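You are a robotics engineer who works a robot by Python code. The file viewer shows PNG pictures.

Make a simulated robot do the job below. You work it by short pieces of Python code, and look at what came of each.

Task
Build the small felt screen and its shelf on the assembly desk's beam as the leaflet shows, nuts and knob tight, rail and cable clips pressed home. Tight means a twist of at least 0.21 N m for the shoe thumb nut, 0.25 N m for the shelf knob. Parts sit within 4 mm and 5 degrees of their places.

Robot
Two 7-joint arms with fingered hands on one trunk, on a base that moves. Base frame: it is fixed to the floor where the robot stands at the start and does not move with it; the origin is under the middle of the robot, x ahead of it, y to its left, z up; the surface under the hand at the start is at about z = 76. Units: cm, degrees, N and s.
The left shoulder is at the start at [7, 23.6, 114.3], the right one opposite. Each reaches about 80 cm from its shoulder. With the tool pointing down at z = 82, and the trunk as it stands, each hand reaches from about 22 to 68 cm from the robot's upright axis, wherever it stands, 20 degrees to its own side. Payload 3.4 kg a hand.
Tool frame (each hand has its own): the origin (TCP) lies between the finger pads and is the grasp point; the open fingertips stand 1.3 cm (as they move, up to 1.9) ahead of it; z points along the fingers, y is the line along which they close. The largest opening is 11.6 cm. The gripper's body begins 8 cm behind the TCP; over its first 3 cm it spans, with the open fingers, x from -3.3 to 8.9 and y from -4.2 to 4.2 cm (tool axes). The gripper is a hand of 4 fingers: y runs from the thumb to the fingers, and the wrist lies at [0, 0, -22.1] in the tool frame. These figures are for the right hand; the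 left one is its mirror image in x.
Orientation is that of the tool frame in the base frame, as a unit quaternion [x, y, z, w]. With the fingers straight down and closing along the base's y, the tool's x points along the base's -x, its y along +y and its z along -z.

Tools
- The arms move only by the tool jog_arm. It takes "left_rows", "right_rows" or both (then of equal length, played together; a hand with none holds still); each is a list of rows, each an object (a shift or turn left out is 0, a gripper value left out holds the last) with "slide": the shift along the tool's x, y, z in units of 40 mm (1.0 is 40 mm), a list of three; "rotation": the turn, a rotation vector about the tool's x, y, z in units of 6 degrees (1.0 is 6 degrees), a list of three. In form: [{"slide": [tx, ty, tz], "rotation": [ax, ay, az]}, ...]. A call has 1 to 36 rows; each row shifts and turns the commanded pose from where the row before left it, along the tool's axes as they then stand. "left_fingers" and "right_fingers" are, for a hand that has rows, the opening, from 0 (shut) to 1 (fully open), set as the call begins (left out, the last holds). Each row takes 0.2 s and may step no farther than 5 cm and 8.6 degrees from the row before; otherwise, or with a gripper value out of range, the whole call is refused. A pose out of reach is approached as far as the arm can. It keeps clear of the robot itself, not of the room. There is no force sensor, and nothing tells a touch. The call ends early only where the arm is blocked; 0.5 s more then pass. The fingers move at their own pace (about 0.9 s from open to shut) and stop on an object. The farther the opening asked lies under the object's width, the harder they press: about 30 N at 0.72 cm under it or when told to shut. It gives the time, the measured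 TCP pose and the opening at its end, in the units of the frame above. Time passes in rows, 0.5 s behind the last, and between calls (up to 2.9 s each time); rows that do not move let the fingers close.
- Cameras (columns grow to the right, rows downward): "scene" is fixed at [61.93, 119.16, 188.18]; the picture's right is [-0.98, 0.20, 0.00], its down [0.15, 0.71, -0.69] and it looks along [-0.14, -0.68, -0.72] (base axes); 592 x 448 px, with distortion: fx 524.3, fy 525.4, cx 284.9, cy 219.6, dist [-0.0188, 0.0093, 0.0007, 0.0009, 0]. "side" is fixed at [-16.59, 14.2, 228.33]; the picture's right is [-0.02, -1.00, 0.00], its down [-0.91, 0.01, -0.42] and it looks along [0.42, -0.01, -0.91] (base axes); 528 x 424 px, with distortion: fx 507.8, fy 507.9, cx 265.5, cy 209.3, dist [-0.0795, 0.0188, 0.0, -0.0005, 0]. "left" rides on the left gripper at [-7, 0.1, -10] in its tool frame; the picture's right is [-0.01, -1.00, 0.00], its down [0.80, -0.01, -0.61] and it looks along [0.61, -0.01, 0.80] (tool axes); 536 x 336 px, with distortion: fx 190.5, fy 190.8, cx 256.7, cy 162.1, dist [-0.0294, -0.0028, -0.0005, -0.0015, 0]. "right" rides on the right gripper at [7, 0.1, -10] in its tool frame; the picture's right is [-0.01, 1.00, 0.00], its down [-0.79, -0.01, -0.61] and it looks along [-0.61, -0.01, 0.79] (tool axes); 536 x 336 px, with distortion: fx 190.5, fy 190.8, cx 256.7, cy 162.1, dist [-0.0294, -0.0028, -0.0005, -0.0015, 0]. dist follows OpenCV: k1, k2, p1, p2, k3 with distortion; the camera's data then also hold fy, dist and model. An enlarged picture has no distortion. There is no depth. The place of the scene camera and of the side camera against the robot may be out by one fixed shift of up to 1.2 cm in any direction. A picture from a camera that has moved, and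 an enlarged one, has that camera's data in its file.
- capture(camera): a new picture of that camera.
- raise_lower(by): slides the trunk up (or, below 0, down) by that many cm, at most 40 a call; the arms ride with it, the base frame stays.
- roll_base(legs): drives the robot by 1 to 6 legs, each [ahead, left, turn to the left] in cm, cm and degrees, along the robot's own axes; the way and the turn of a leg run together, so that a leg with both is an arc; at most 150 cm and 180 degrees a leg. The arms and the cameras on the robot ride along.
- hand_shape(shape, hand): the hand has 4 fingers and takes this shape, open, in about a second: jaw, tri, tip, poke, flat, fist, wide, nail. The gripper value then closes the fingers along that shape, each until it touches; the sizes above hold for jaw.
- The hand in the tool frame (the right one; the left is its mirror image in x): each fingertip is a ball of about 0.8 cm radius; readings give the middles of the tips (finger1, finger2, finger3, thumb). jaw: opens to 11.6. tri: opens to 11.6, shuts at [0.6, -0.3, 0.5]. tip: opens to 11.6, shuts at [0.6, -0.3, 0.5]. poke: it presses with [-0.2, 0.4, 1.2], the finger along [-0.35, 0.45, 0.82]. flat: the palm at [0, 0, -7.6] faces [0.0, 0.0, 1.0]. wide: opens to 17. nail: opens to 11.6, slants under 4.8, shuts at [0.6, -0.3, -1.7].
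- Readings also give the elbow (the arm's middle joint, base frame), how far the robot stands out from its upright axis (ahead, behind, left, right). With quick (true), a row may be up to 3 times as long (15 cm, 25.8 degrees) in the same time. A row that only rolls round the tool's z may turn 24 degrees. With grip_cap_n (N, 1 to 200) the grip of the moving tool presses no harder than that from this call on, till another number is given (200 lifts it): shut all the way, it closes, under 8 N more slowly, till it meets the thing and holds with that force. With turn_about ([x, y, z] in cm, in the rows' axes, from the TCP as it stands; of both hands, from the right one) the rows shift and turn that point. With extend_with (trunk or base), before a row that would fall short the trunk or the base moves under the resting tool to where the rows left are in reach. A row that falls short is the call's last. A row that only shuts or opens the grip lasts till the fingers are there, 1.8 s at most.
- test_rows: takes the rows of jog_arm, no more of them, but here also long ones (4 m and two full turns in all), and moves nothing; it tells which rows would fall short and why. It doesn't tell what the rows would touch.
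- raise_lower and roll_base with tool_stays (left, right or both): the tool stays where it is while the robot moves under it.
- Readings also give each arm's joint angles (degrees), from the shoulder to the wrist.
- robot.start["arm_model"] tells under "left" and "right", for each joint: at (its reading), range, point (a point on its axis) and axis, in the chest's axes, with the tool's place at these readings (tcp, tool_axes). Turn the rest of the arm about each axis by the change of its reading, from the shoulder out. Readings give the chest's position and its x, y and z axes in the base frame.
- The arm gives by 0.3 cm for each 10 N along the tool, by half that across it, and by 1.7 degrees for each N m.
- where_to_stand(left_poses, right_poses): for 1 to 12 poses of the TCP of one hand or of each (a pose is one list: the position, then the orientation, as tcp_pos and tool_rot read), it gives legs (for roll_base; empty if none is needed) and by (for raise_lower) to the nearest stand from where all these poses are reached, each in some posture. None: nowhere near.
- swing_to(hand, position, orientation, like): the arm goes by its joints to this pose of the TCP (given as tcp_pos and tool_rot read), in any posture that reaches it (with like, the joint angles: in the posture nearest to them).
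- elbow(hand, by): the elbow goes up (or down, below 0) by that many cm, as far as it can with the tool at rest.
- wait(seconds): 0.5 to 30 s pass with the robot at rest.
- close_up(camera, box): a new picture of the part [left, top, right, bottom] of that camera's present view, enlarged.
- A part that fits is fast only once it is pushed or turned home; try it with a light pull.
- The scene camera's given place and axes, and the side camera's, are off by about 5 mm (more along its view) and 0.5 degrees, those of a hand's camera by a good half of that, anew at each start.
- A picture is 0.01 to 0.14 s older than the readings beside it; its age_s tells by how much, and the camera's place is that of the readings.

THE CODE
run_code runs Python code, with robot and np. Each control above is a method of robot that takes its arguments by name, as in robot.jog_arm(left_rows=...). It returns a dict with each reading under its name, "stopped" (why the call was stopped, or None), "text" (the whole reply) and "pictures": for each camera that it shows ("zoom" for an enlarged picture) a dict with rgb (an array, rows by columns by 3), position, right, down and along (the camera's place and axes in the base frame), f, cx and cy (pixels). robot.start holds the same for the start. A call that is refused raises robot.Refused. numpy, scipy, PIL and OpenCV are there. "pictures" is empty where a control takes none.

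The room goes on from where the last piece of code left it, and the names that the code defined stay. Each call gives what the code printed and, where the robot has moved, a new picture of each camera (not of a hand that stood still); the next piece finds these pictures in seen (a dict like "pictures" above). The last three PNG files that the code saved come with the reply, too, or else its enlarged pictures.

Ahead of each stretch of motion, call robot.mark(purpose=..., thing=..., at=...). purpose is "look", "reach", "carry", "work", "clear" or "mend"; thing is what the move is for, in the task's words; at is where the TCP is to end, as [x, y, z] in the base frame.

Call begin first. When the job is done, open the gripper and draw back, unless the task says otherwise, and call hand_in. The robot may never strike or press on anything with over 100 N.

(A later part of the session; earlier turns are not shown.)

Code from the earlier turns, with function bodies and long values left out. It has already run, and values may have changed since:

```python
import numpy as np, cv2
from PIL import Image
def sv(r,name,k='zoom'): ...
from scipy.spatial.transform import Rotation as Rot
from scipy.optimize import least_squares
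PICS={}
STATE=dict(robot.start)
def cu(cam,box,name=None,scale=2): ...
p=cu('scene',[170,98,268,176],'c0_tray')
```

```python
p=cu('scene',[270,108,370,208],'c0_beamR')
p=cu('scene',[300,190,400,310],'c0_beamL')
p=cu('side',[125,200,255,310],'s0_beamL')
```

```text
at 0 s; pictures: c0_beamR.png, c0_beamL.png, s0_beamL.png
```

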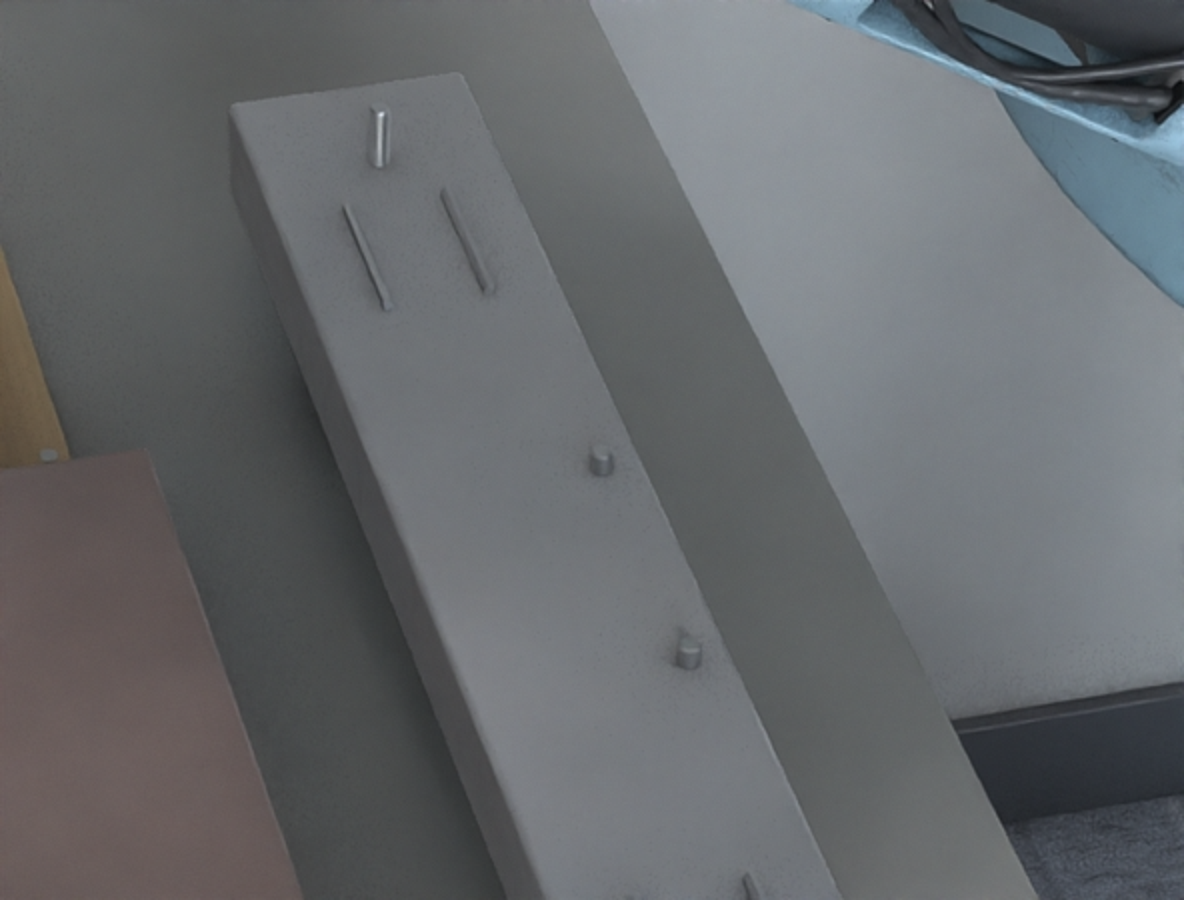

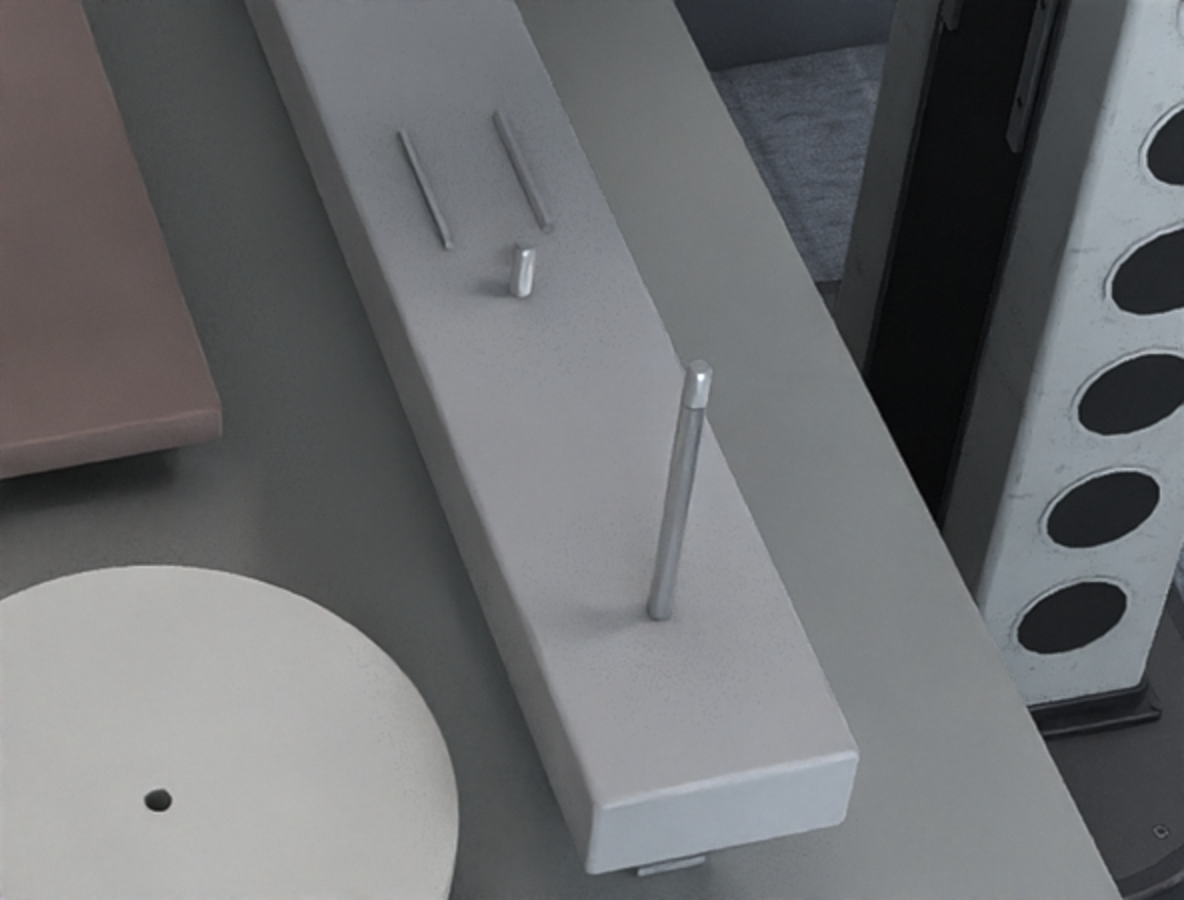

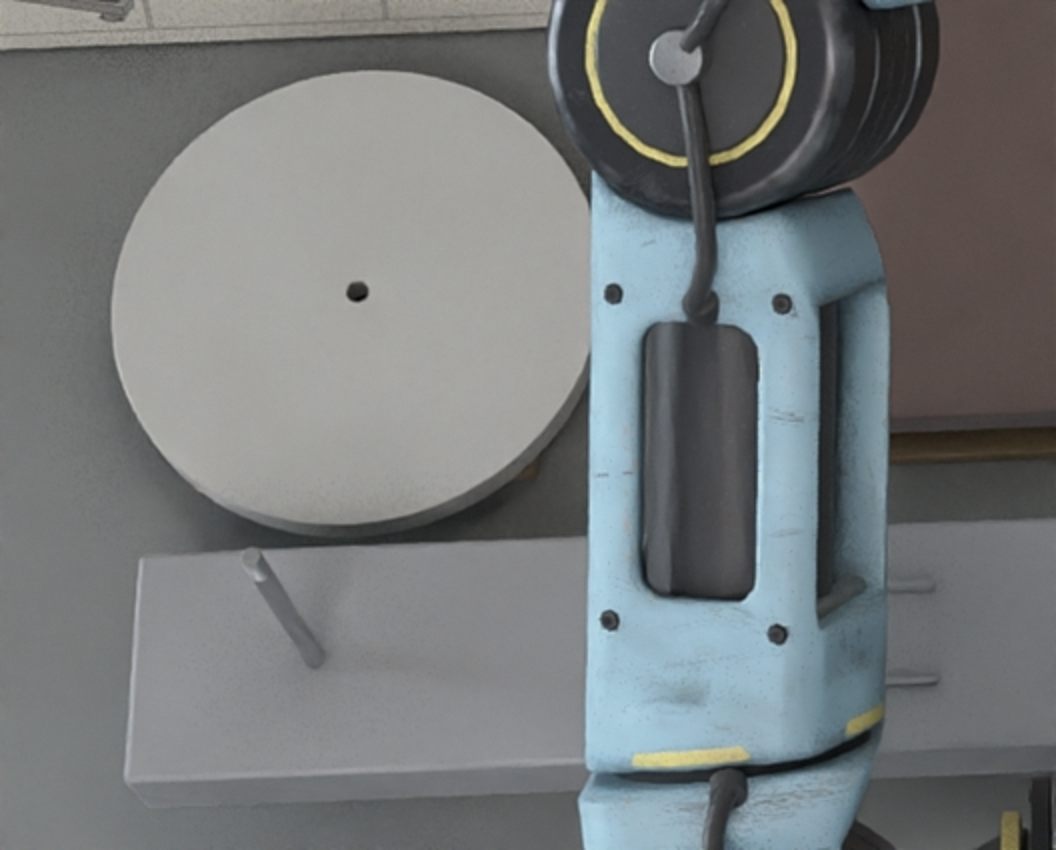

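```python
OBS=[]  # (pic, point, u, v, sigma)
def ob(pic,sig=1.5,**kw):
    for k,(u,v) in kw.items():
        OBS[:]=[o for o in OBS if not(o[0]==pic and o[1]==k)]
        OBS.append((pic,k,u,v,sig))
CORR={c:np.zeros(6) for c in('scene','side','left','right')}
POSEC={}
def posekey(p): return (p['cam'],)+tuple(np.round(p['position'],2)) if p['cam'] in('left','right') else None
def camRT(p,corr=None,pc=None):
    if isinstance(p,str): p=PICS[p]
    c=CORR[p['cam']] if corr is None else corr
    R=np.array([p['right'],p['down'],p['along']]).T
    u,s,vt=np.linalg.svd(R); R=u@vt
    pos=np.array(p['position'])+R@c[:3]; R=R@Rot.from_rotvec(np.radians(c[3:])).as_matrix()
    if pc is None: pc=POSEC.get(posekey(p)) if corr is None else None
    if pc is not None:
        pos=pos+R@pc[:3]; R=R@Rot.from_rotvec(np.radians(pc[3:])).as_matrix()
    return R,pos
def proj(p,X,RT=None):
    if isinstance(p,str): p=PICS[p]
    R,pos=camRT(p) if RT is None else RT
    q=(np.asarray(X,float)-pos)@R
    s=p.get('scale',1)
    uv=np.stack([q[...,0]/q[...,2]*p['f']+p['cx'],q[...,1]/q[...,2]*p['f']+p['cy']],-1)
    return (uv+.5)*s-.5
def ray(p,u,v):
    if isinstance(p,str): p=PICS[p]
    R,pos=camRT(p); s=p.get('scale',1)
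    u=(u+.5)/s-.5; v=(v+.5)/s-.5
    d=R@np.array([(u-p['cx'])/p['f'],(v-p['cy'])/p['f'],1]); return pos,d/np.linalg.norm(d)
def onz(p,u,v,z):
    o,d=ray(p,u,v); return o+d*(z-o[2])/d[2]
def tri(*a):
    A=np.zeros((3,3));b=np.zeros(3)
    for p,u,v in a:
        o,d=ray(p,u,v); M=np.eye(3)-np.outer(d,d); A+=M;b+=M@o
    return np.linalg.solve(A,b)
PT={}
def BA(verbose=True):
    names=sorted({o[1] for o in OBS}); names=[n for n in names if len({posekey(PICS[o[0]]) or PICS[o[0]]['cam'] for o in OBS if o[1]==n})>=2]
    obs=[o for o in OBS if o[1] in names]
    cams=list(CORR); pk=sorted({posekey(PICS[o[0]]) for o in obs if posekey(PICS[o[0]])})
    X0=[PT[n] if n in PT else tri(*[(o[0],o[2],o[3]) for o in obs if o[1]==n]) for n in names]
    x0=np.concatenate([np.concatenate([CORR[c] for c in cams])]+[POSEC.get(k,np.zeros(6)) for k in pk]+X0)
    pri={'scene':[.8,.8,1,.4,.4,.4],'side':[.8,.8,1,.4,.4,.4],'left':[.25,.25,.3,.25,.25,.25],'right':[.25,.25,.3,.25,.25,.25]}
    pics=sorted({o[0] for o in obs}); idx={n:i for i,n in enumerate(names)}
    byp={p:[o for o in obs if o[0]==p] for p in pics}
    def res(x,det=False):
        C={c:x[6*i:6*i+6] for i,c in enumerate(cams)}; Pc={k:x[24+6*i:30+6*i] for i,k in enumerate(pk)}
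        X=x[24+6*len(pk):].reshape(-1,3); r=[];D=[]
        for pn in pics:
            p=PICS[pn]; RT=camRT(p,C[p['cam']],Pc.get(posekey(p)))
            oo=byp[pn]; uv=proj(p,X[[idx[o[1]] for o in oo]],RT); e=uv-np.array([o[2:4] for o in oo])
            r.append((e/np.array([[o[4]] for o in oo])).ravel()); D+=[(pn,o[1],ee) for o,ee in zip(oo,e)]
        for c in cams: r.append(C[c]/pri[c])
        for k in pk: r.append(Pc[k]/np.array([.04,.04,.04,.1,.1,.1]))
        return (C,Pc,X,D) if det else np.concatenate(r)
    s=least_squares(res,x0,loss='soft_l1',f_scale=2)
    C,Pc,X,D=res(s.x,True); CORR.update(C); POSEC.update(Pc)
    cov=np.linalg.inv(s.jac.T@s.jac); sd=np.sqrt(np.diag(cov))
    for n,xx in zip(names,X): PT[n]=xx
    if verbose:
        for i,c in enumerate(cams): print(c,C[c],'sd',sd[6*i:6*i+6])
        for i,n in enumerate(names):
            if verbose is True or n in verbose: print(n,PT[n],'sd',sd[24+6*len(pk)+3*i:27+6*len(pk)+3*i])
        print('rms',np.sqrt(np.mean([d[2]**2 for d in D])),[(d[0],d[1],d[2].round(1)) for d in D if np.abs(d[2]).max()>3.5])
ob('r0_tray',sA=(234.5,95),sB=(840,76),sC=(763,521),washer=(601,204),nut1=(732,313),nut2=(476.5,356),sh1=(457,178),sh2=(670,464),post=(327,604),knob=(352,372))
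ob('s0_tray',sA=(890,733),sB=(187,760),washer=(436,608),nut1=(255.5,474),nut2=(569.5,413.5),sh1=(620,638),sh2=(271.5,254.5),post=(782.5,97.5),knob=(735,392))
ob('c0_tray',sA=(899,196),sB=(1063,698),sC=(210,828),washer=(817,515),nut1=(678,637),nut2=(549.5,402),sh1=(831,372),sh2=(343,667),post=(195,91),knob=(517,254))
ob('l0_tray',sA=(814,463),sB=(99,479),washer=(420,285),nut1=(281,83),sh1=(600,340))
ob('r0_beamR',studR=(418,409)); ob('l0_beamR',studR=(741,388)); ob('c0_beamR',studR=(380,110),pin1=(601,453),pin2=(689,645))
ob('r0_beamM',pin1=(196,289),pin2=(530,275)); ob('l0_beamM',pin1=(881,476),pin2=(509,482))
ob('l0_beamL',rod=(113,579),rodb=(489,354)); ob('c0_beamL',rod=(699,367),rodb=(659,613),disc=(158,800)); ob('s0_beamL',rod=(251,557),rodb=(315,660),disc=(357,291))
ob('r0_beamR',3,bRF=(162,610),bRN=(200,160)); ob('l0_beamR',3,bRF=(943,177),bRN=(856,492)); ob('c0_beamR',3,bRF=(232,105),bRN=(461,73))
ob('l0_beamL',3,bLF=(168,216),bLN=(357,484)); ob('c0_beamL',3,bLF=(596,806),bLN=(857,752)); ob('s0_beamL',3,bLF=(140,559),bLN=(125,778))
BA()
```

```text
scene [ 0.   -0.47 -0.16 -0.18  0.54 -0.11] sd [0.46 0.5  0.7  0.17 0.17 0.18]
side [ 0.09  0.23  0.24 -0.   -0.03 -0.07] sd [0.56 0.48 0.58 0.19 0.2  0.16]
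left [-0.1   0.   -0.07  0.02  0.02  0.15] sd [0.19 0.2  0.21 0.19 0.17 0.17]
right [-0.06 -0.04  0.06 -0.03 -0.03 -0.19] sd [0.21 0.21 0.21 0.19 0.18 0.18]
bLF [30.31 50.62 85.06] sd [0.28 0.38 0.35]
bLN [21.58 50.39 85.25] sd [0.29 0.38 0.35]
bRF [ 32.39 -23.13  85.19] sd [0.23 0.23 0.34]
bRN [ 23.59 -23.4   85.16] sd [0.24 0.23 0.34]
disc [43.15 44.11 80.13] sd [0.28 0.35 0.36]
knob [ 54.12 -35.28  79.6 ] sd [0.27 0.27 0.38]
nut1 [ 51.67 -17.65  78.35] sd [0.26 0.24 0.36]
nut2 [ 53.96 -29.45  78.34] sd [0.27 0.26 0.38]
pin1 [24.36 -0.01 85.95] sd [0.24 0.23 0.31]
pin2 [24.07  9.96 85.96] sd [0.24 0.24 0.32]
post [ 62.97 -36.55  85.81] sd [0.28 0.27 0.36]
rod [26.17 43.6  97.47] sd [0.26 0.34 0.3 ]
rodb [26.11 43.67 85.23] sd [0.27 0.35 0.34]
sA [ 41.77 -39.83  76.91] sd [0.26 0.28 0.39]
sB [ 41.07 -14.41  76.98] sd [0.25 0.23 0.36]
sC [ 65.52 -13.71  76.87] sd [0.29 0.26 0.38]
sh1 [ 45.34 -30.4   77.47] sd [0.25 0.26 0.38]
sh2 [ 61.18 -19.31  77.46] sd [0.28 0.25 0.38]
studR [ 27.88 -18.54  87.54] sd [0.23 0.22 0.31]
washer [ 46.77 -23.97  77.15] sd [0.25 0.25 0.37]
rms 0.5985427286361663 []
at 0 s; pictures: none, as the robot has not moved
```

```python
p=cu('scene',[195,150,315,270],'c0_panel')
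p=cu('side',[215,165,365,275],'s0_panel')
p=cu('left',[0,0,310,110],'l0_panel')
```

```text
at 0 s; pictures: c0_panel.png, s0_panel.png, l0_panel.png
```

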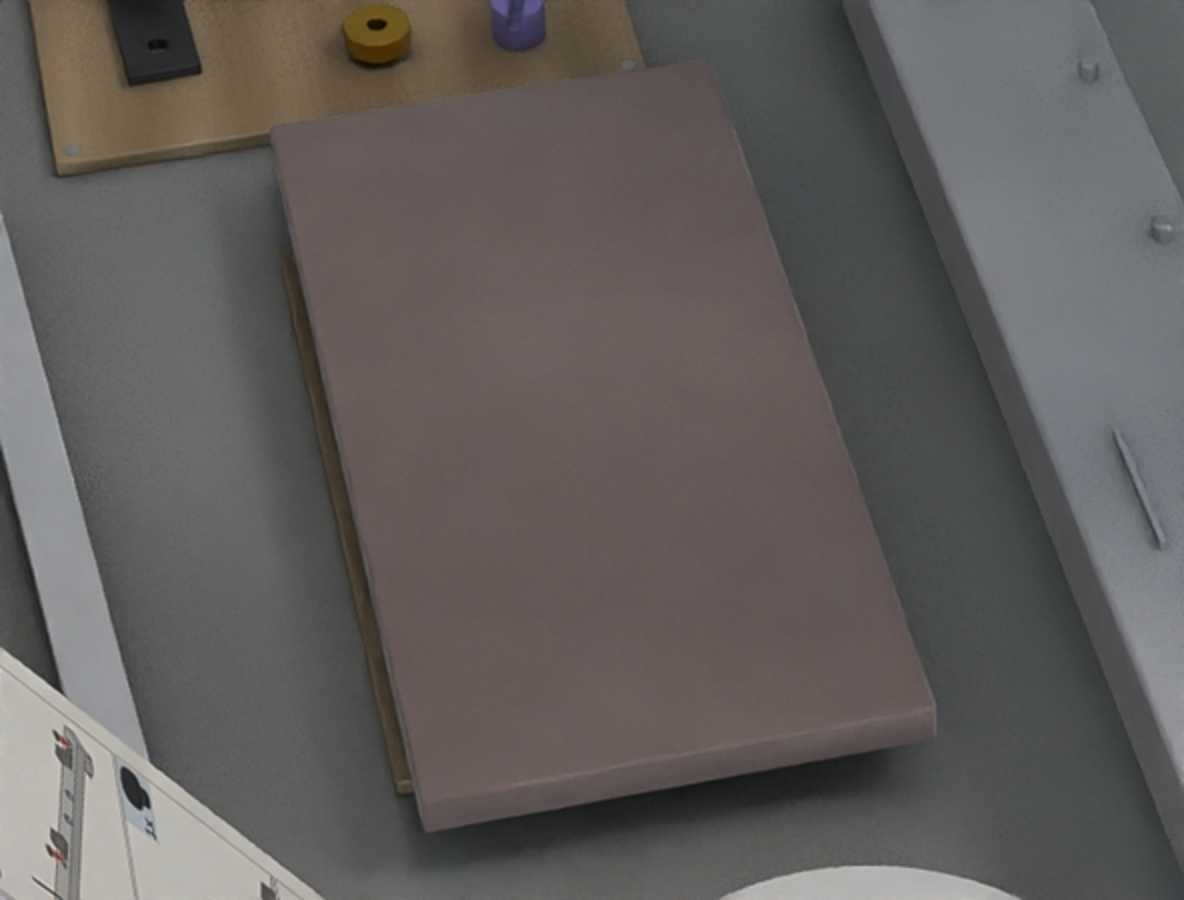

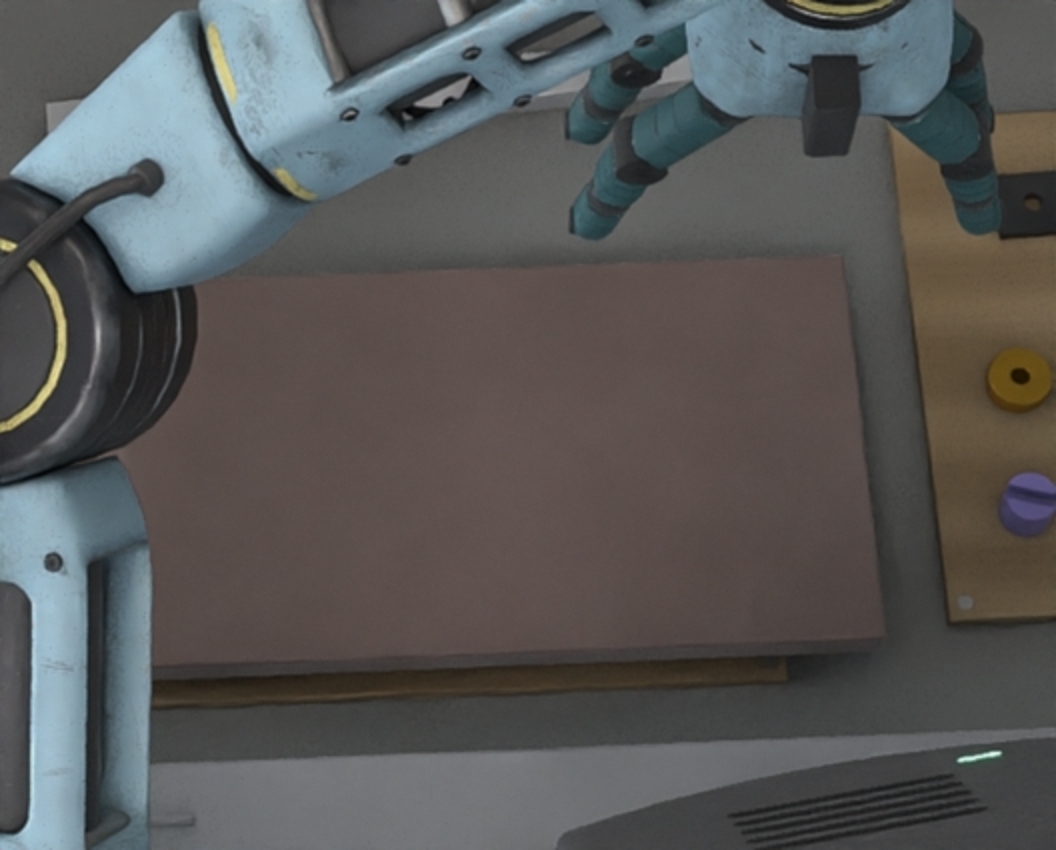

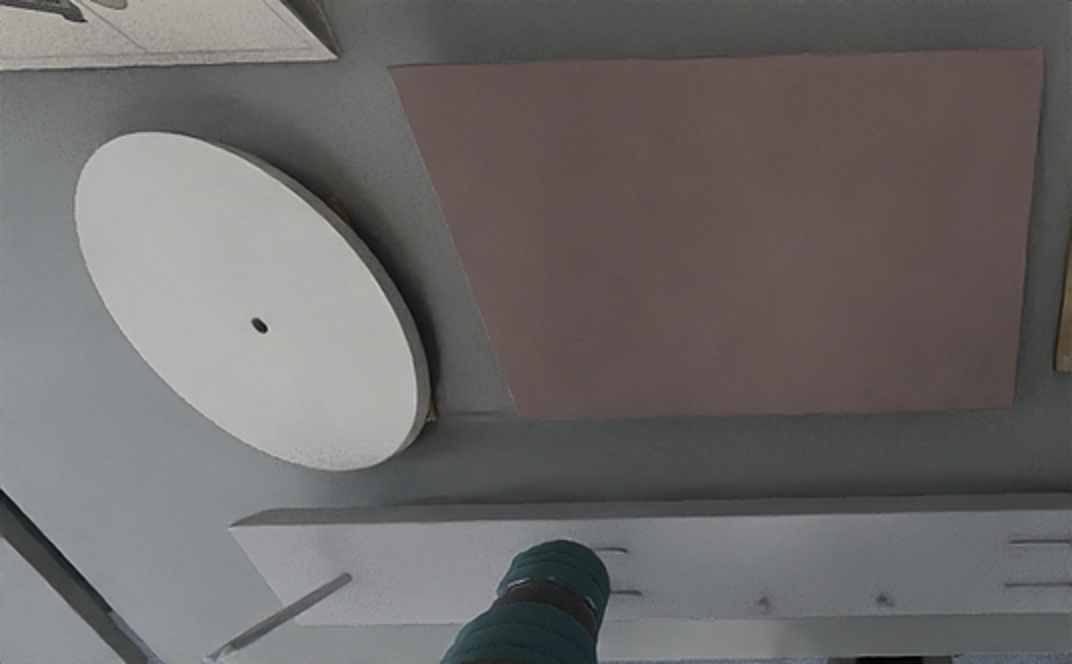

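```python
p=cu('right',[300,70,536,215],'r0_panel')
p=cu('side',[195,150,295,225],'s0_rail')
p=cu('scene',[235,255,345,345],'c0_disc')
```

```text
at 0 s; pictures: r0_panel.png, s0_rail.png, c0_disc.png
```

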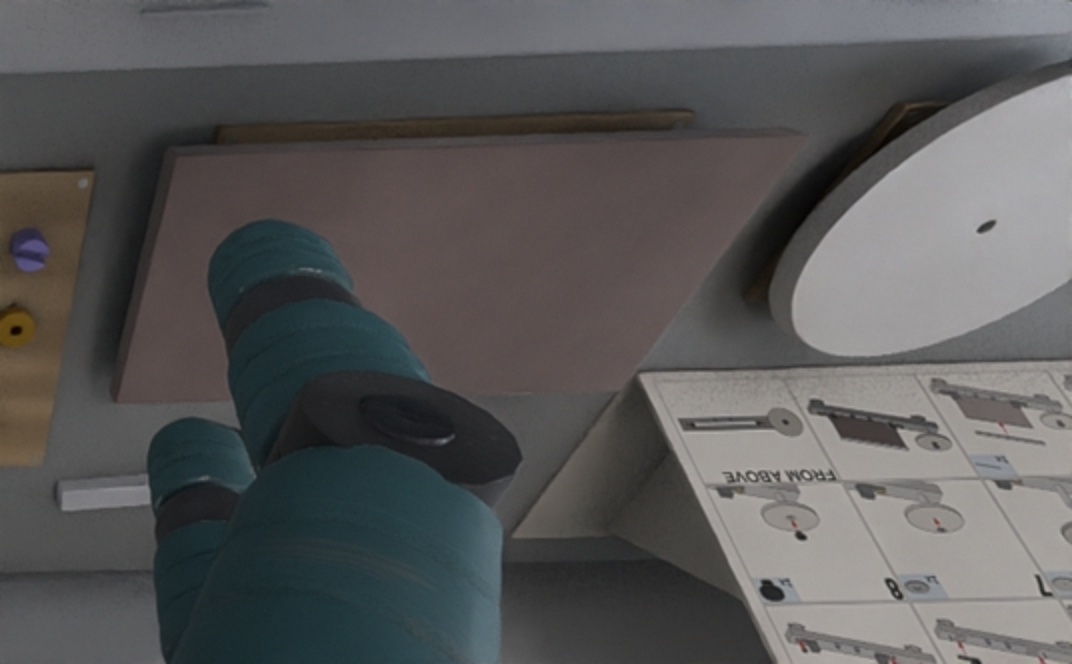

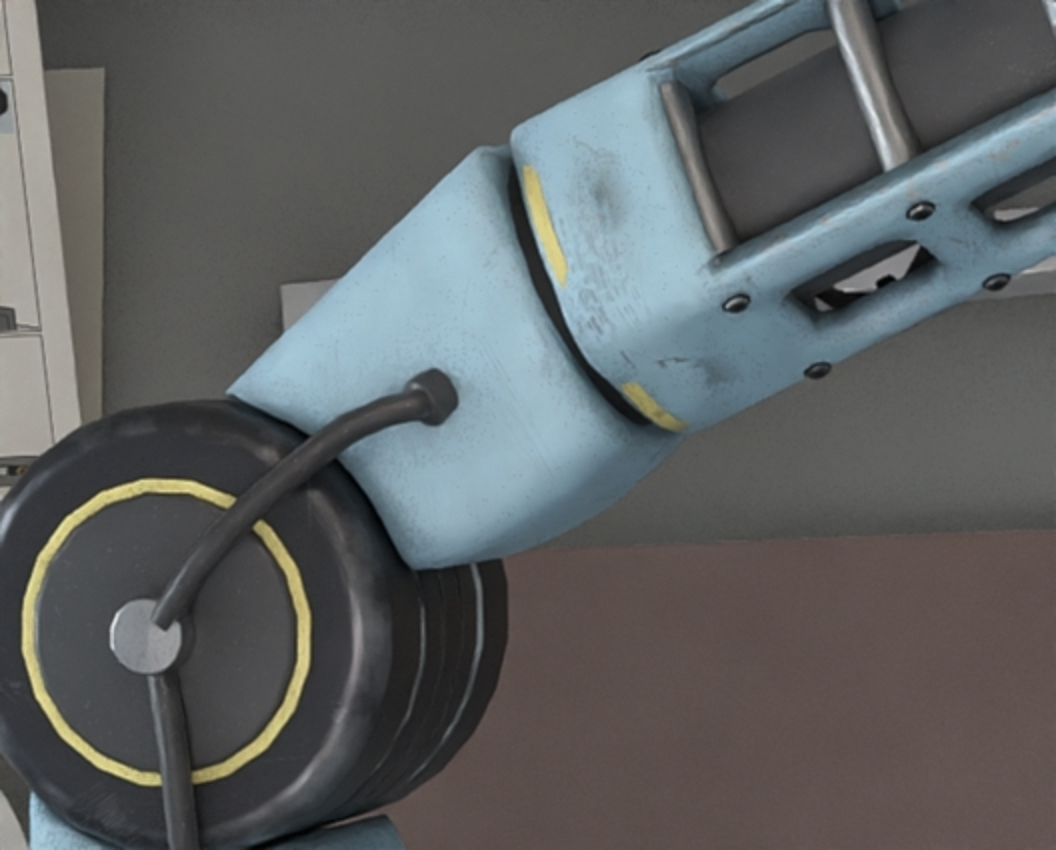

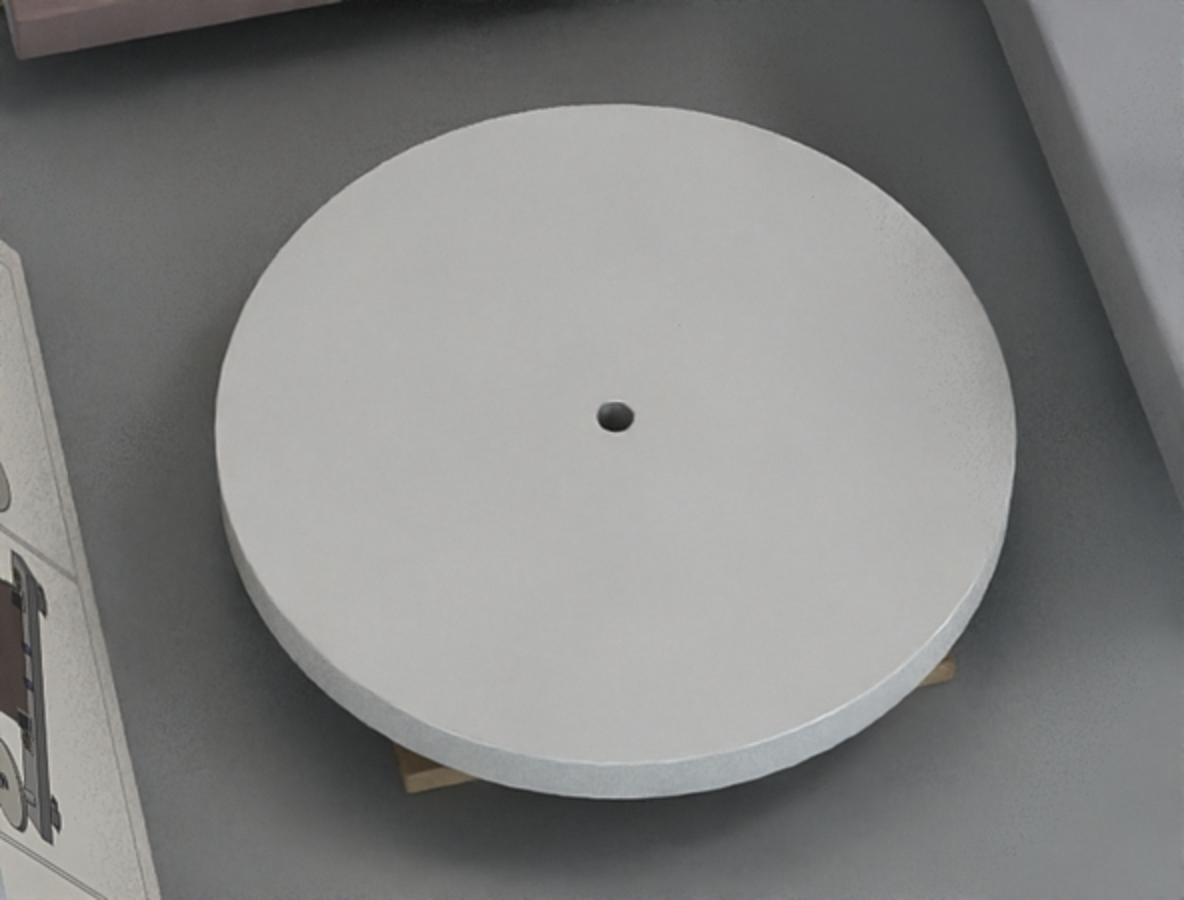

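```python
ob('c0_panel',2.5,pRF=(272,129),pRN=(709,61),pLN=(934,703),pLF=(422,799))
ob('s0_panel',2.5,pRF=(842,255),pRN=(885,636))
ob('l0_panel',2,pRF=(1044,48),pRN=(1013,407),pLN=(520,418),pLF=(389,67),disc=(259.5,325))
ob('r0_panel',2.5,pRN=(177,153),pLN=(808,135),disc=(986,226.5))
ob('c0_disc',1.5,disc=(615.5,416))
BA(['pRF','pRN','pLN','pLF','disc','studR','pin1','pin2','rod','rodb'])
def zat(p,u,v,xy):
    # height at which the ray passes the vertical through xy
    o,d=ray(p,u,v); t=np.dot(np.array(xy[:2])-o[:2],d[:2])/np.dot(d[:2],d[:2]); return o+d*t
print('panel bottom',zat('c0_panel',427,831,PT['pLF']),zat('c0_panel',935,738,PT['pLN']))
print('stand',onz('c0_panel',398,793,76),onz('c0_panel',283,250,76.6),onz('s0_panel',786,683,76),onz('r0_panel',218,126,76),onz('r0_panel',693,111,76))
zd=PT['disc'][2]
for uv in[(216,430),(1016,430),(615,103),(615,763)]: 
    q=onz('c0_disc',*uv,zd); print('disc r',q,np.linalg.norm(q-PT['disc']))
print('disc bottom',zat('c0_disc',615,799,onz('c0_disc',615,763,zd)), 'hole',np.linalg.norm(onz('c0_disc',597,416,zd)-onz('c0_disc',634,416,zd)))
print('disc stand',onz('c0_disc',408,793,76),onz('c0_disc',956,677,76),onz('r0_panel',900,103,76),onz('r0_panel',745,298,76),onz('l0_panel',437,420,76.5),onz('l0_panel',340,200,76.5))
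def dia(p,a,b,z): return np.linalg.norm(onz(p,*a,z)-onz(p,*b,z))
print('nut',dia('c0_tray',(628,640),(730,640),78.35),'hole',dia('c0_tray',(663,637),(693,637),78.35))
print('washer',dia('c0_tray',(764,517),(871,517),77.15),'hole',dia('c0_tray',(801,515),(833,515),77.15))
print('knob',dia('c0_tray',(452,265),(583,265),79.4),'neck',dia('c0_tray',(492,328),(557,328),77))
print('post',dia('c0_tray',(145,94),(247,90),85.8),'hole',dia('c0_tray',(179,91),(211,91),85.8))
print('clip',dia('c0_tray',(852,600),(936,600),79))
print('clip1 top',tri(('c0_tray',894,598),('s0_tray',270,624),('r0_tray',757,193),('l0_tray',228,335)))
print('clip2 top',tri(('c0_tray',489,514),('s0_tray',411,350),('r0_tray',591,401)))
print('pin',dia('c0_beamR',(678,650),(700,650),85.9),'stud',dia('r0_beamR',(416,392),(416,427),87.5),'rod',dia('c0_beamL',(672,500),(695,500),92))
print('shoe1 top',[tri(('c0_tray',*a),('l0_tray',*b),('r0_tray',*c)) for a,b,c in [((729,94),(987,287),(255,262)),((822,84),(936,400),(247,204)),((845,162),(793,402),(360,203)),((753,174),(836,289),(362,260))]])
print('shoe1 foot',[tri(('c0_tray',*a),('l0_tray',*b),('s0_tray',*c)) for a,b,c in [((790,418),(562,283),(564,600)),((892,403),(531,396),(574,681))]])
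print('shoe2 top',[tri(('c0_tray',*a),('s0_tray',*b),('r0_tray',*c)) for a,b,c in [((227,375),(514,145),(511,554)),((324,360),(528,215),(509,510)),((349,446),(409,221),(600,507)),((248,457),(395,154),(601,550))]])
print('shoe2 foot',[tri(('c0_tray',*a),('r0_tray',*b)) for a,b in [((300,718),(704,487)),((408,703),(706,436))]])
print('shoe hole',dia('c0_tray',(815,372),(847,372),77.47))
print('rail',onz('r0_tray',805,605,78),tri(('r0_tray',805,605),('s0_rail',281,285)))
```

```text
scene [-0.01 -0.43 -0.08 -0.14  0.54 -0.09] sd [0.45 0.49 0.69 0.16 0.16 0.18]
side [ 0.07  0.22  0.31 -0.   -0.03 -0.07] sd [0.52 0.47 0.57 0.19 0.19 0.15]
left [-0.12 -0.   -0.09 -0.02  0.03  0.17] sd [0.19 0.2  0.21 0.19 0.16 0.16]
right [-0.08 -0.05  0.04 -0.07  0.02 -0.16] sd [0.21 0.21 0.21 0.19 0.17 0.17]
disc [43.15 44.09 80.19] sd [0.28 0.35 0.35]
pLF [55.99 28.24 80.34] sd [0.29 0.31 0.35]
pLN [37.22 27.65 80.49] sd [0.27 0.3  0.35]
pRF [57.08 -9.52 80.16] sd [0.27 0.25 0.37]
pRN [ 38.22 -10.05  80.26] sd [0.25 0.24 0.35]
pin1 [24.36 -0.   86.02] sd [0.24 0.23 0.3 ]
pin2 [24.08  9.97 86.03] sd [0.24 0.24 0.31]
rod [26.18 43.58 97.5 ] sd [0.26 0.33 0.29]
rodb [26.12 43.64 85.27] sd [0.27 0.34 0.33]
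studR [ 27.88 -18.53  87.61] sd [0.23 0.22 0.3 ]
rms 0.6745695687000722 []
panel bottom [55.97 28.24 78.55] [37.09 27.69 78.59]
stand [56.63 24.12 76.  ] [57.32 -5.82 76.6 ] [37.67 -6.13 76.  ] [37.71 -5.91 76.  ] [36.96 24.6  76.  ]
disc r [53.   42.48 80.19] 9.984639349752031
disc r [33.42 46.55 80.19] 10.031333866854697
disc r [40.96 34.32 80.19] 10.017898454381937
disc r [45.33 53.86 80.19] 10.003742103978146
disc bottom [45.31 53.86 78.59] hole 0.9269571933377714
disc stand [49.85 51.13 76.  ] [35.81 50.67 76.  ] [36.54 37.58 76.  ] [50.59 38.   76.  ] [36.16 37.13 76.5 ] [50.17 37.23 76.5 ]
nut 2.920687685705675 hole 0.8594857307495722
washer 3.1690888429020787 hole 0.9481116413283575
knob 3.9810445845118925 neck 1.9946266981273864
post 2.9963456873754577 hole 0.9457966220734826
clip 2.4105350234779914
clip1 top [ 45.44 -17.48  78.95]
clip2 top [ 56.35 -23.8   78.85]
pin 0.714142460047401 stud 0.6702193362164154 rod 0.7327695164021173
shoe1 top [array([ 46.95, -38.8 ,  82.17]), array([ 44.15, -38.79,  82.29]), array([ 44.08, -34.27,  82.44]), array([ 46.86, -34.33,  82.22])]
shoe1 foot [array([ 46.87, -28.54,  77.45]), array([ 43.73, -28.58,  77.51])]
shoe2 top [array([ 63.22, -27.65,  82.1 ]), array([ 60.37, -27.84,  82.07]), array([ 60.09, -23.45,  82.19]), array([ 62.87, -23.23,  82.29])]
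shoe2 foot [array([ 62.62, -17.33,  77.55]), array([ 59.51, -17.61,  77.34])]
shoe hole 0.9709914488121759
rail [ 70.86 -10.69  78.  ] [106.59  20.69  27.86]
at 0 s; pictures: none, as the robot has not moved
```

```python
p=cu('scene',[215,0,315,90],'c0_hand')
p=cu('side',[405,155,515,255],'s0_hand')
p=cu('left',[420,175,536,336],'l0_hand')
print('desk edge',onz('c0_beamL',1120,897,76),onz('c0_beamL',675,2,76),onz('c0_beamR',590,2,76))
```

```text
desk edge [11.23 51.79 76.  ] [12.39  6.06 76.  ] [ 13.72 -39.92  76.  ]
at 0 s; pictures: c0_hand.png, s0_hand.png, l0_hand.png
```

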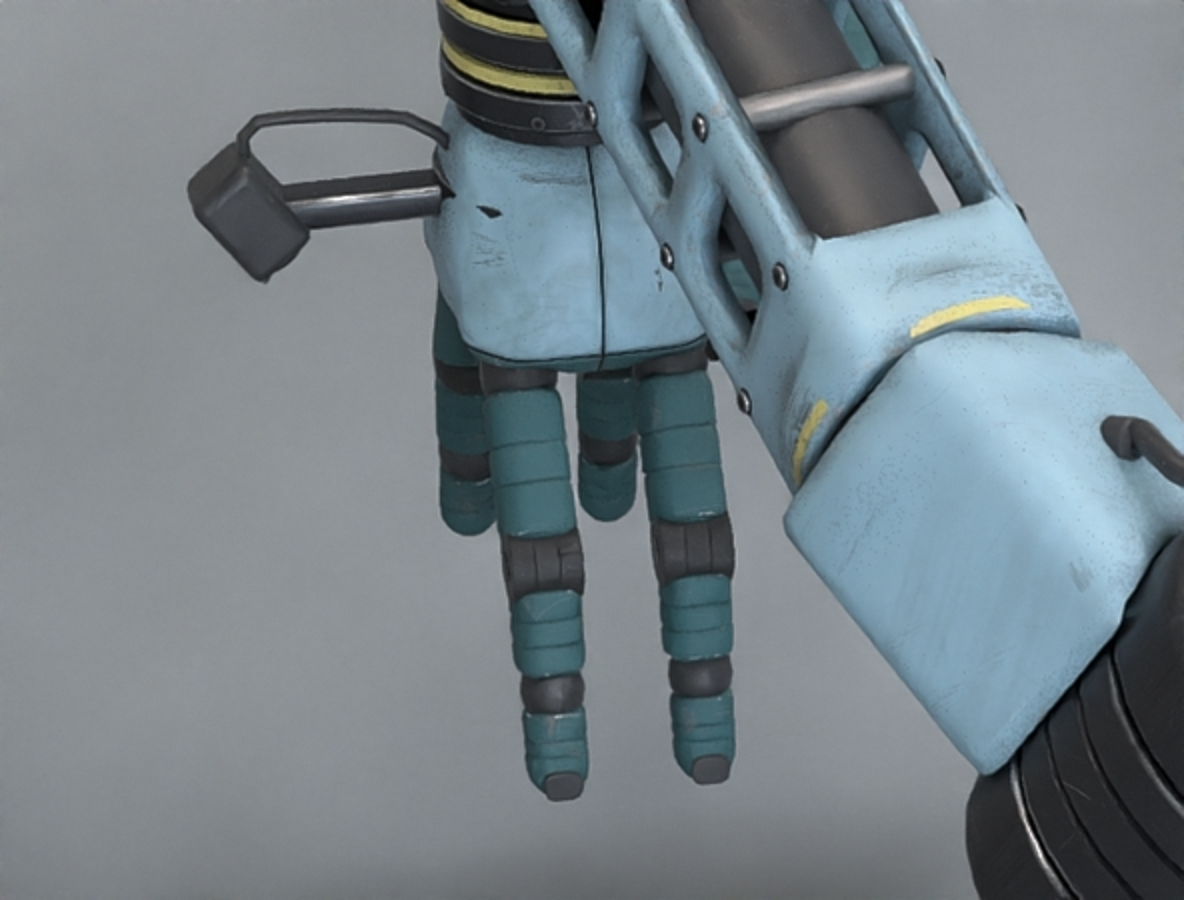

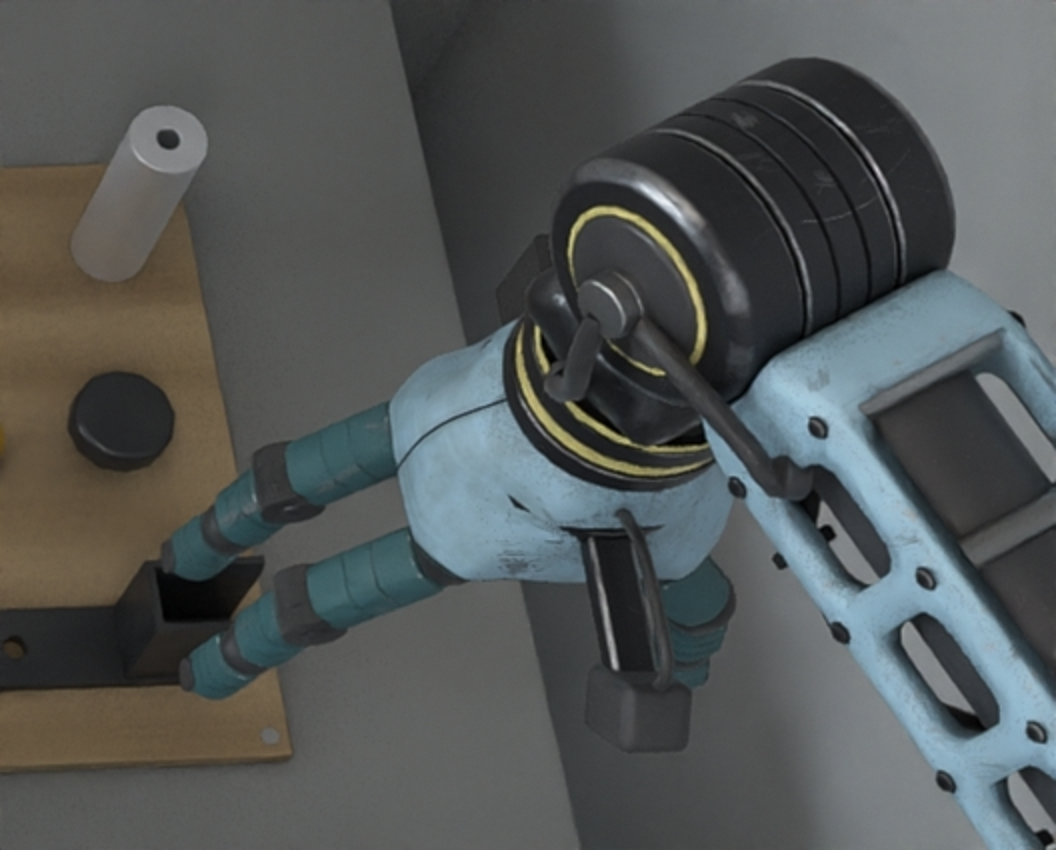

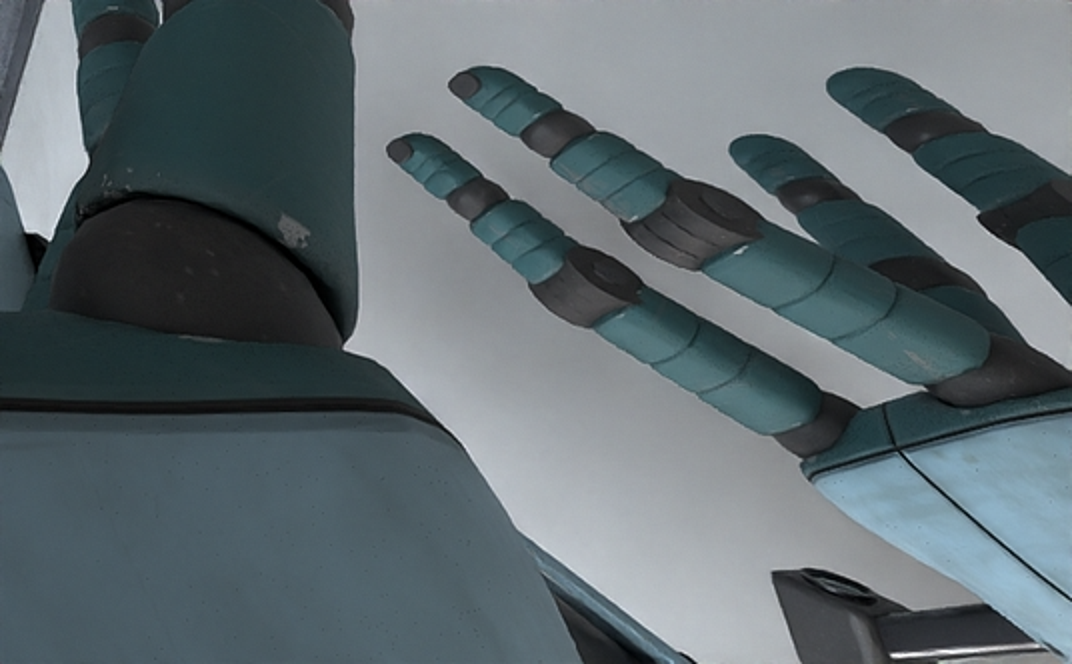

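```python
p=cu('side',[96,126,132,170],'a',2)
p=cu('side',[165,185,200,205],'b',2)
p=cu('scene',[190,300,250,380],'c',2)
```

```text
at 0 s; pictures: a.png, b.png, c.png
```

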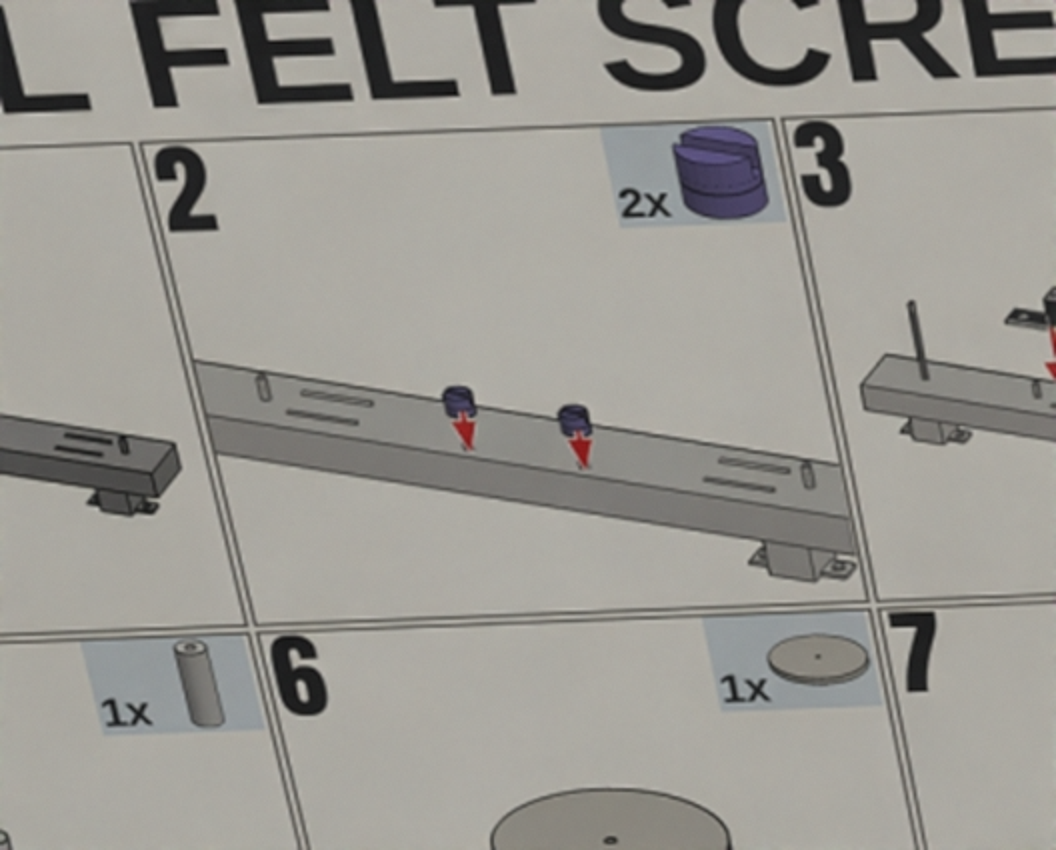

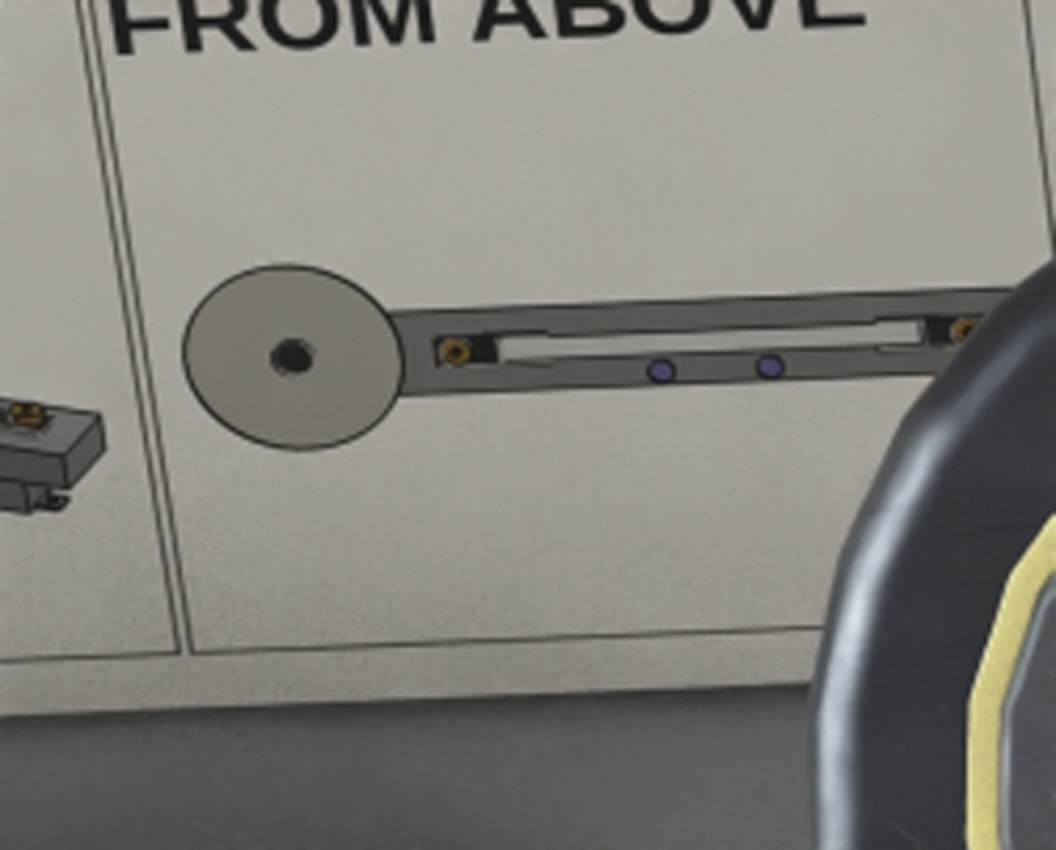

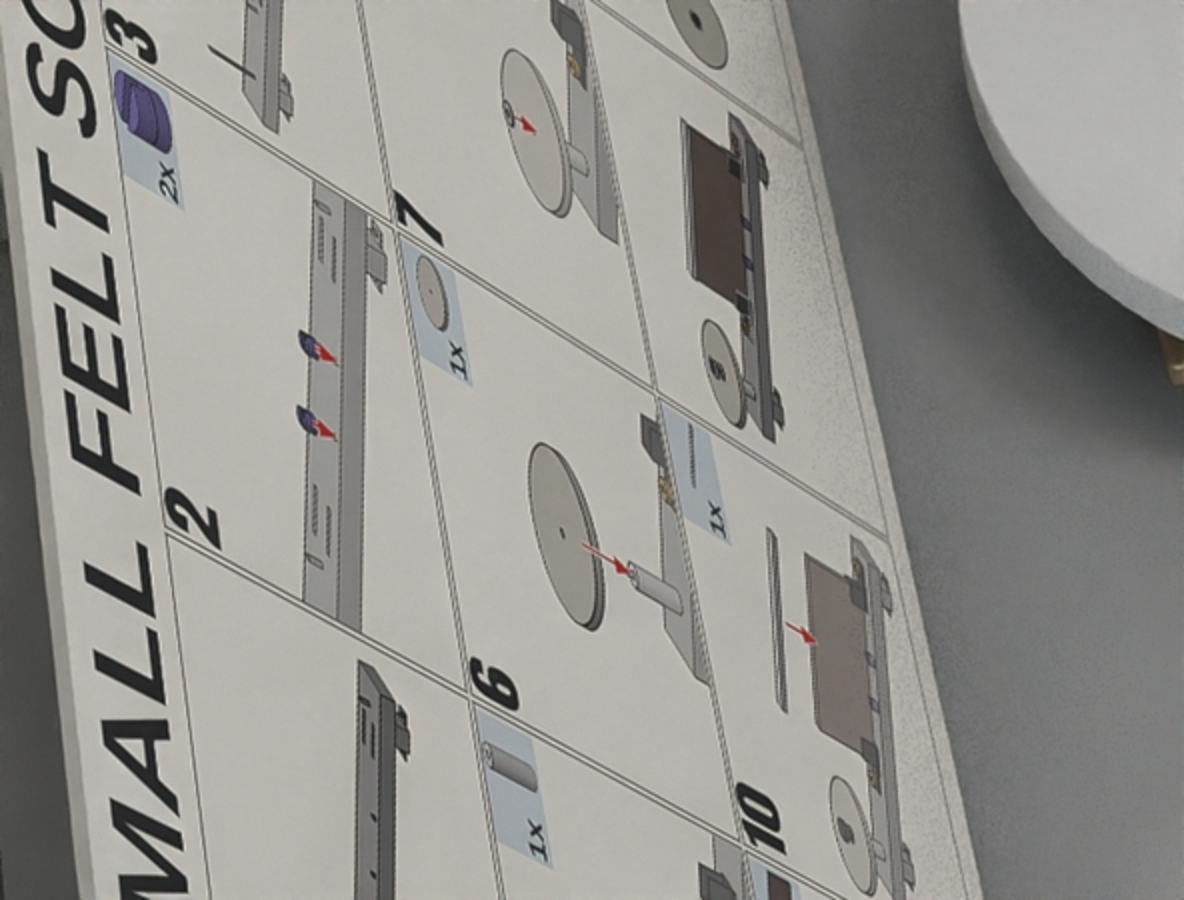

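```python
AM=robot.start['arm_model']
def fk(hand,q,full=False):
    m=AM[hand]; R=np.eye(3); t=np.zeros(3); pts=[]
    for i in range(7):
        a=np.array(m['axis'][i]); a/=np.linalg.norm(a); p=np.array(m['point'][i])
        pts.append(R@p+t)
        Ri=Rot.from_rotvec(a*np.radians(q[i]-m['at'][i])).as_matrix()
        t=R@(p-Ri@p)+t; R=R@Ri
    P=R@np.array(m['tcp'])+t; RR=R@np.array(m['tool_axes']).T
    return (P,RR,np.array(pts)) if full else (P,RR)
RD=np.diag([-1.,1,-1])
def Rz(a): return Rot.from_euler('z',a,degrees=True).as_matrix()
def Rx(a): return Rot.from_euler('x',a,degrees=True).as_matrix()
def Ry(a): return Rot.from_euler('y',a,degrees=True).as_matrix()
def down(yaw=0): return Rz(yaw)@RD
def quat(R): return Rot.from_matrix(R).as_quat().tolist()
def ik(hand,P,R,stance=(0,0,0,114.3),q0=None,n=12,seed=0):
    Rc=Rz(stance[2]); c=np.array([stance[0],stance[1],stance[3]])
    Pl=Rc.T@(np.array(P)-c); Rl=Rc.T@R; rg=np.array(AM[hand]['range']); rs=np.random.RandomState(seed); out=[]
    for k in range(n):
        s=np.array(q0 if (q0 is not None and k==0) else rg[:,0]+rs.rand(7)*(rg[:,1]-rg[:,0]),float); s=np.clip(s,rg[:,0]+.1,rg[:,1]-.1)
        def f(q):
            p,r=fk(hand,q); u=(q-rg.mean(1))/(rg[:,1]-rg[:,0])*2
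            return np.concatenate([p-Pl,Rot.from_matrix(Rl.T@r).as_rotvec()*30,0.03*u**3])
        o=least_squares(f,s,bounds=(rg[:,0],rg[:,1]),max_nfev=60); e=np.linalg.norm(o.fun[:6])
        out.append((e,np.min(np.minimum(o.x-rg[:,0],rg[:,1]-o.x)),o.x))
    out.sort(key=lambda a:(a[0]>.1,a[0] if a[0]>.1 else -a[1])); return out[0]
def pose(hand,st=None):
    st=STATE if st is None else st
    return np.array(st[hand+'_tcp_pos']),Rot.from_quat(st[hand+'_tool_rot']).as_matrix()
CMD={h:pose(h) for h in('left','right')}
def torows(P0,R0,seq):
    rows=[]
    for P,R in seq:
        rows.append({'slide':(R0.T@(np.array(P)-P0)/4).round(5).tolist(),'rotation':(np.degrees(Rot.from_matrix(R0.T@R).as_rotvec())/6).round(5).tolist()}); P0,R0=np.array(P,float),R
    return rows
import inspect
for name,args in [('A',[[45.4,-17.5,79]+quat(down()),[24.4,0,88]+quat(down()),[24.1,10,88]+quat(down()),[56.3,-23.8,79]+quat(down())]),
                  ('B',[[61.5,-25.5,81]+quat(down(90)),[26.8,22,92]+quat(down(90))]),
                  ('C',[[63,-36.5,84]+quat(down()),[26.1,43.6,106]+quat(down())]),
                  ('D',[[26.1,43.6,106]+quat(down()),[26.1,43.6,93]+quat(down())])]:
    print(name,robot.where_to_stand(right_poses=args)['text'])
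```

```text
A legs: [[0.0, 0.0, 15.0]]
by: 0.0
B legs: [[7.5, 0.0, 0.0], [0.0, 0.0, 15.0]]
by: 0.0
C legs: [[7.5, 15.0, 0.0], [0.0, 0.0, 30.0]]
by: 10.0
D legs: [[0.0, 30.0, 0.0]]
by: 0.0
at 0 s; pictures: scene, side
```

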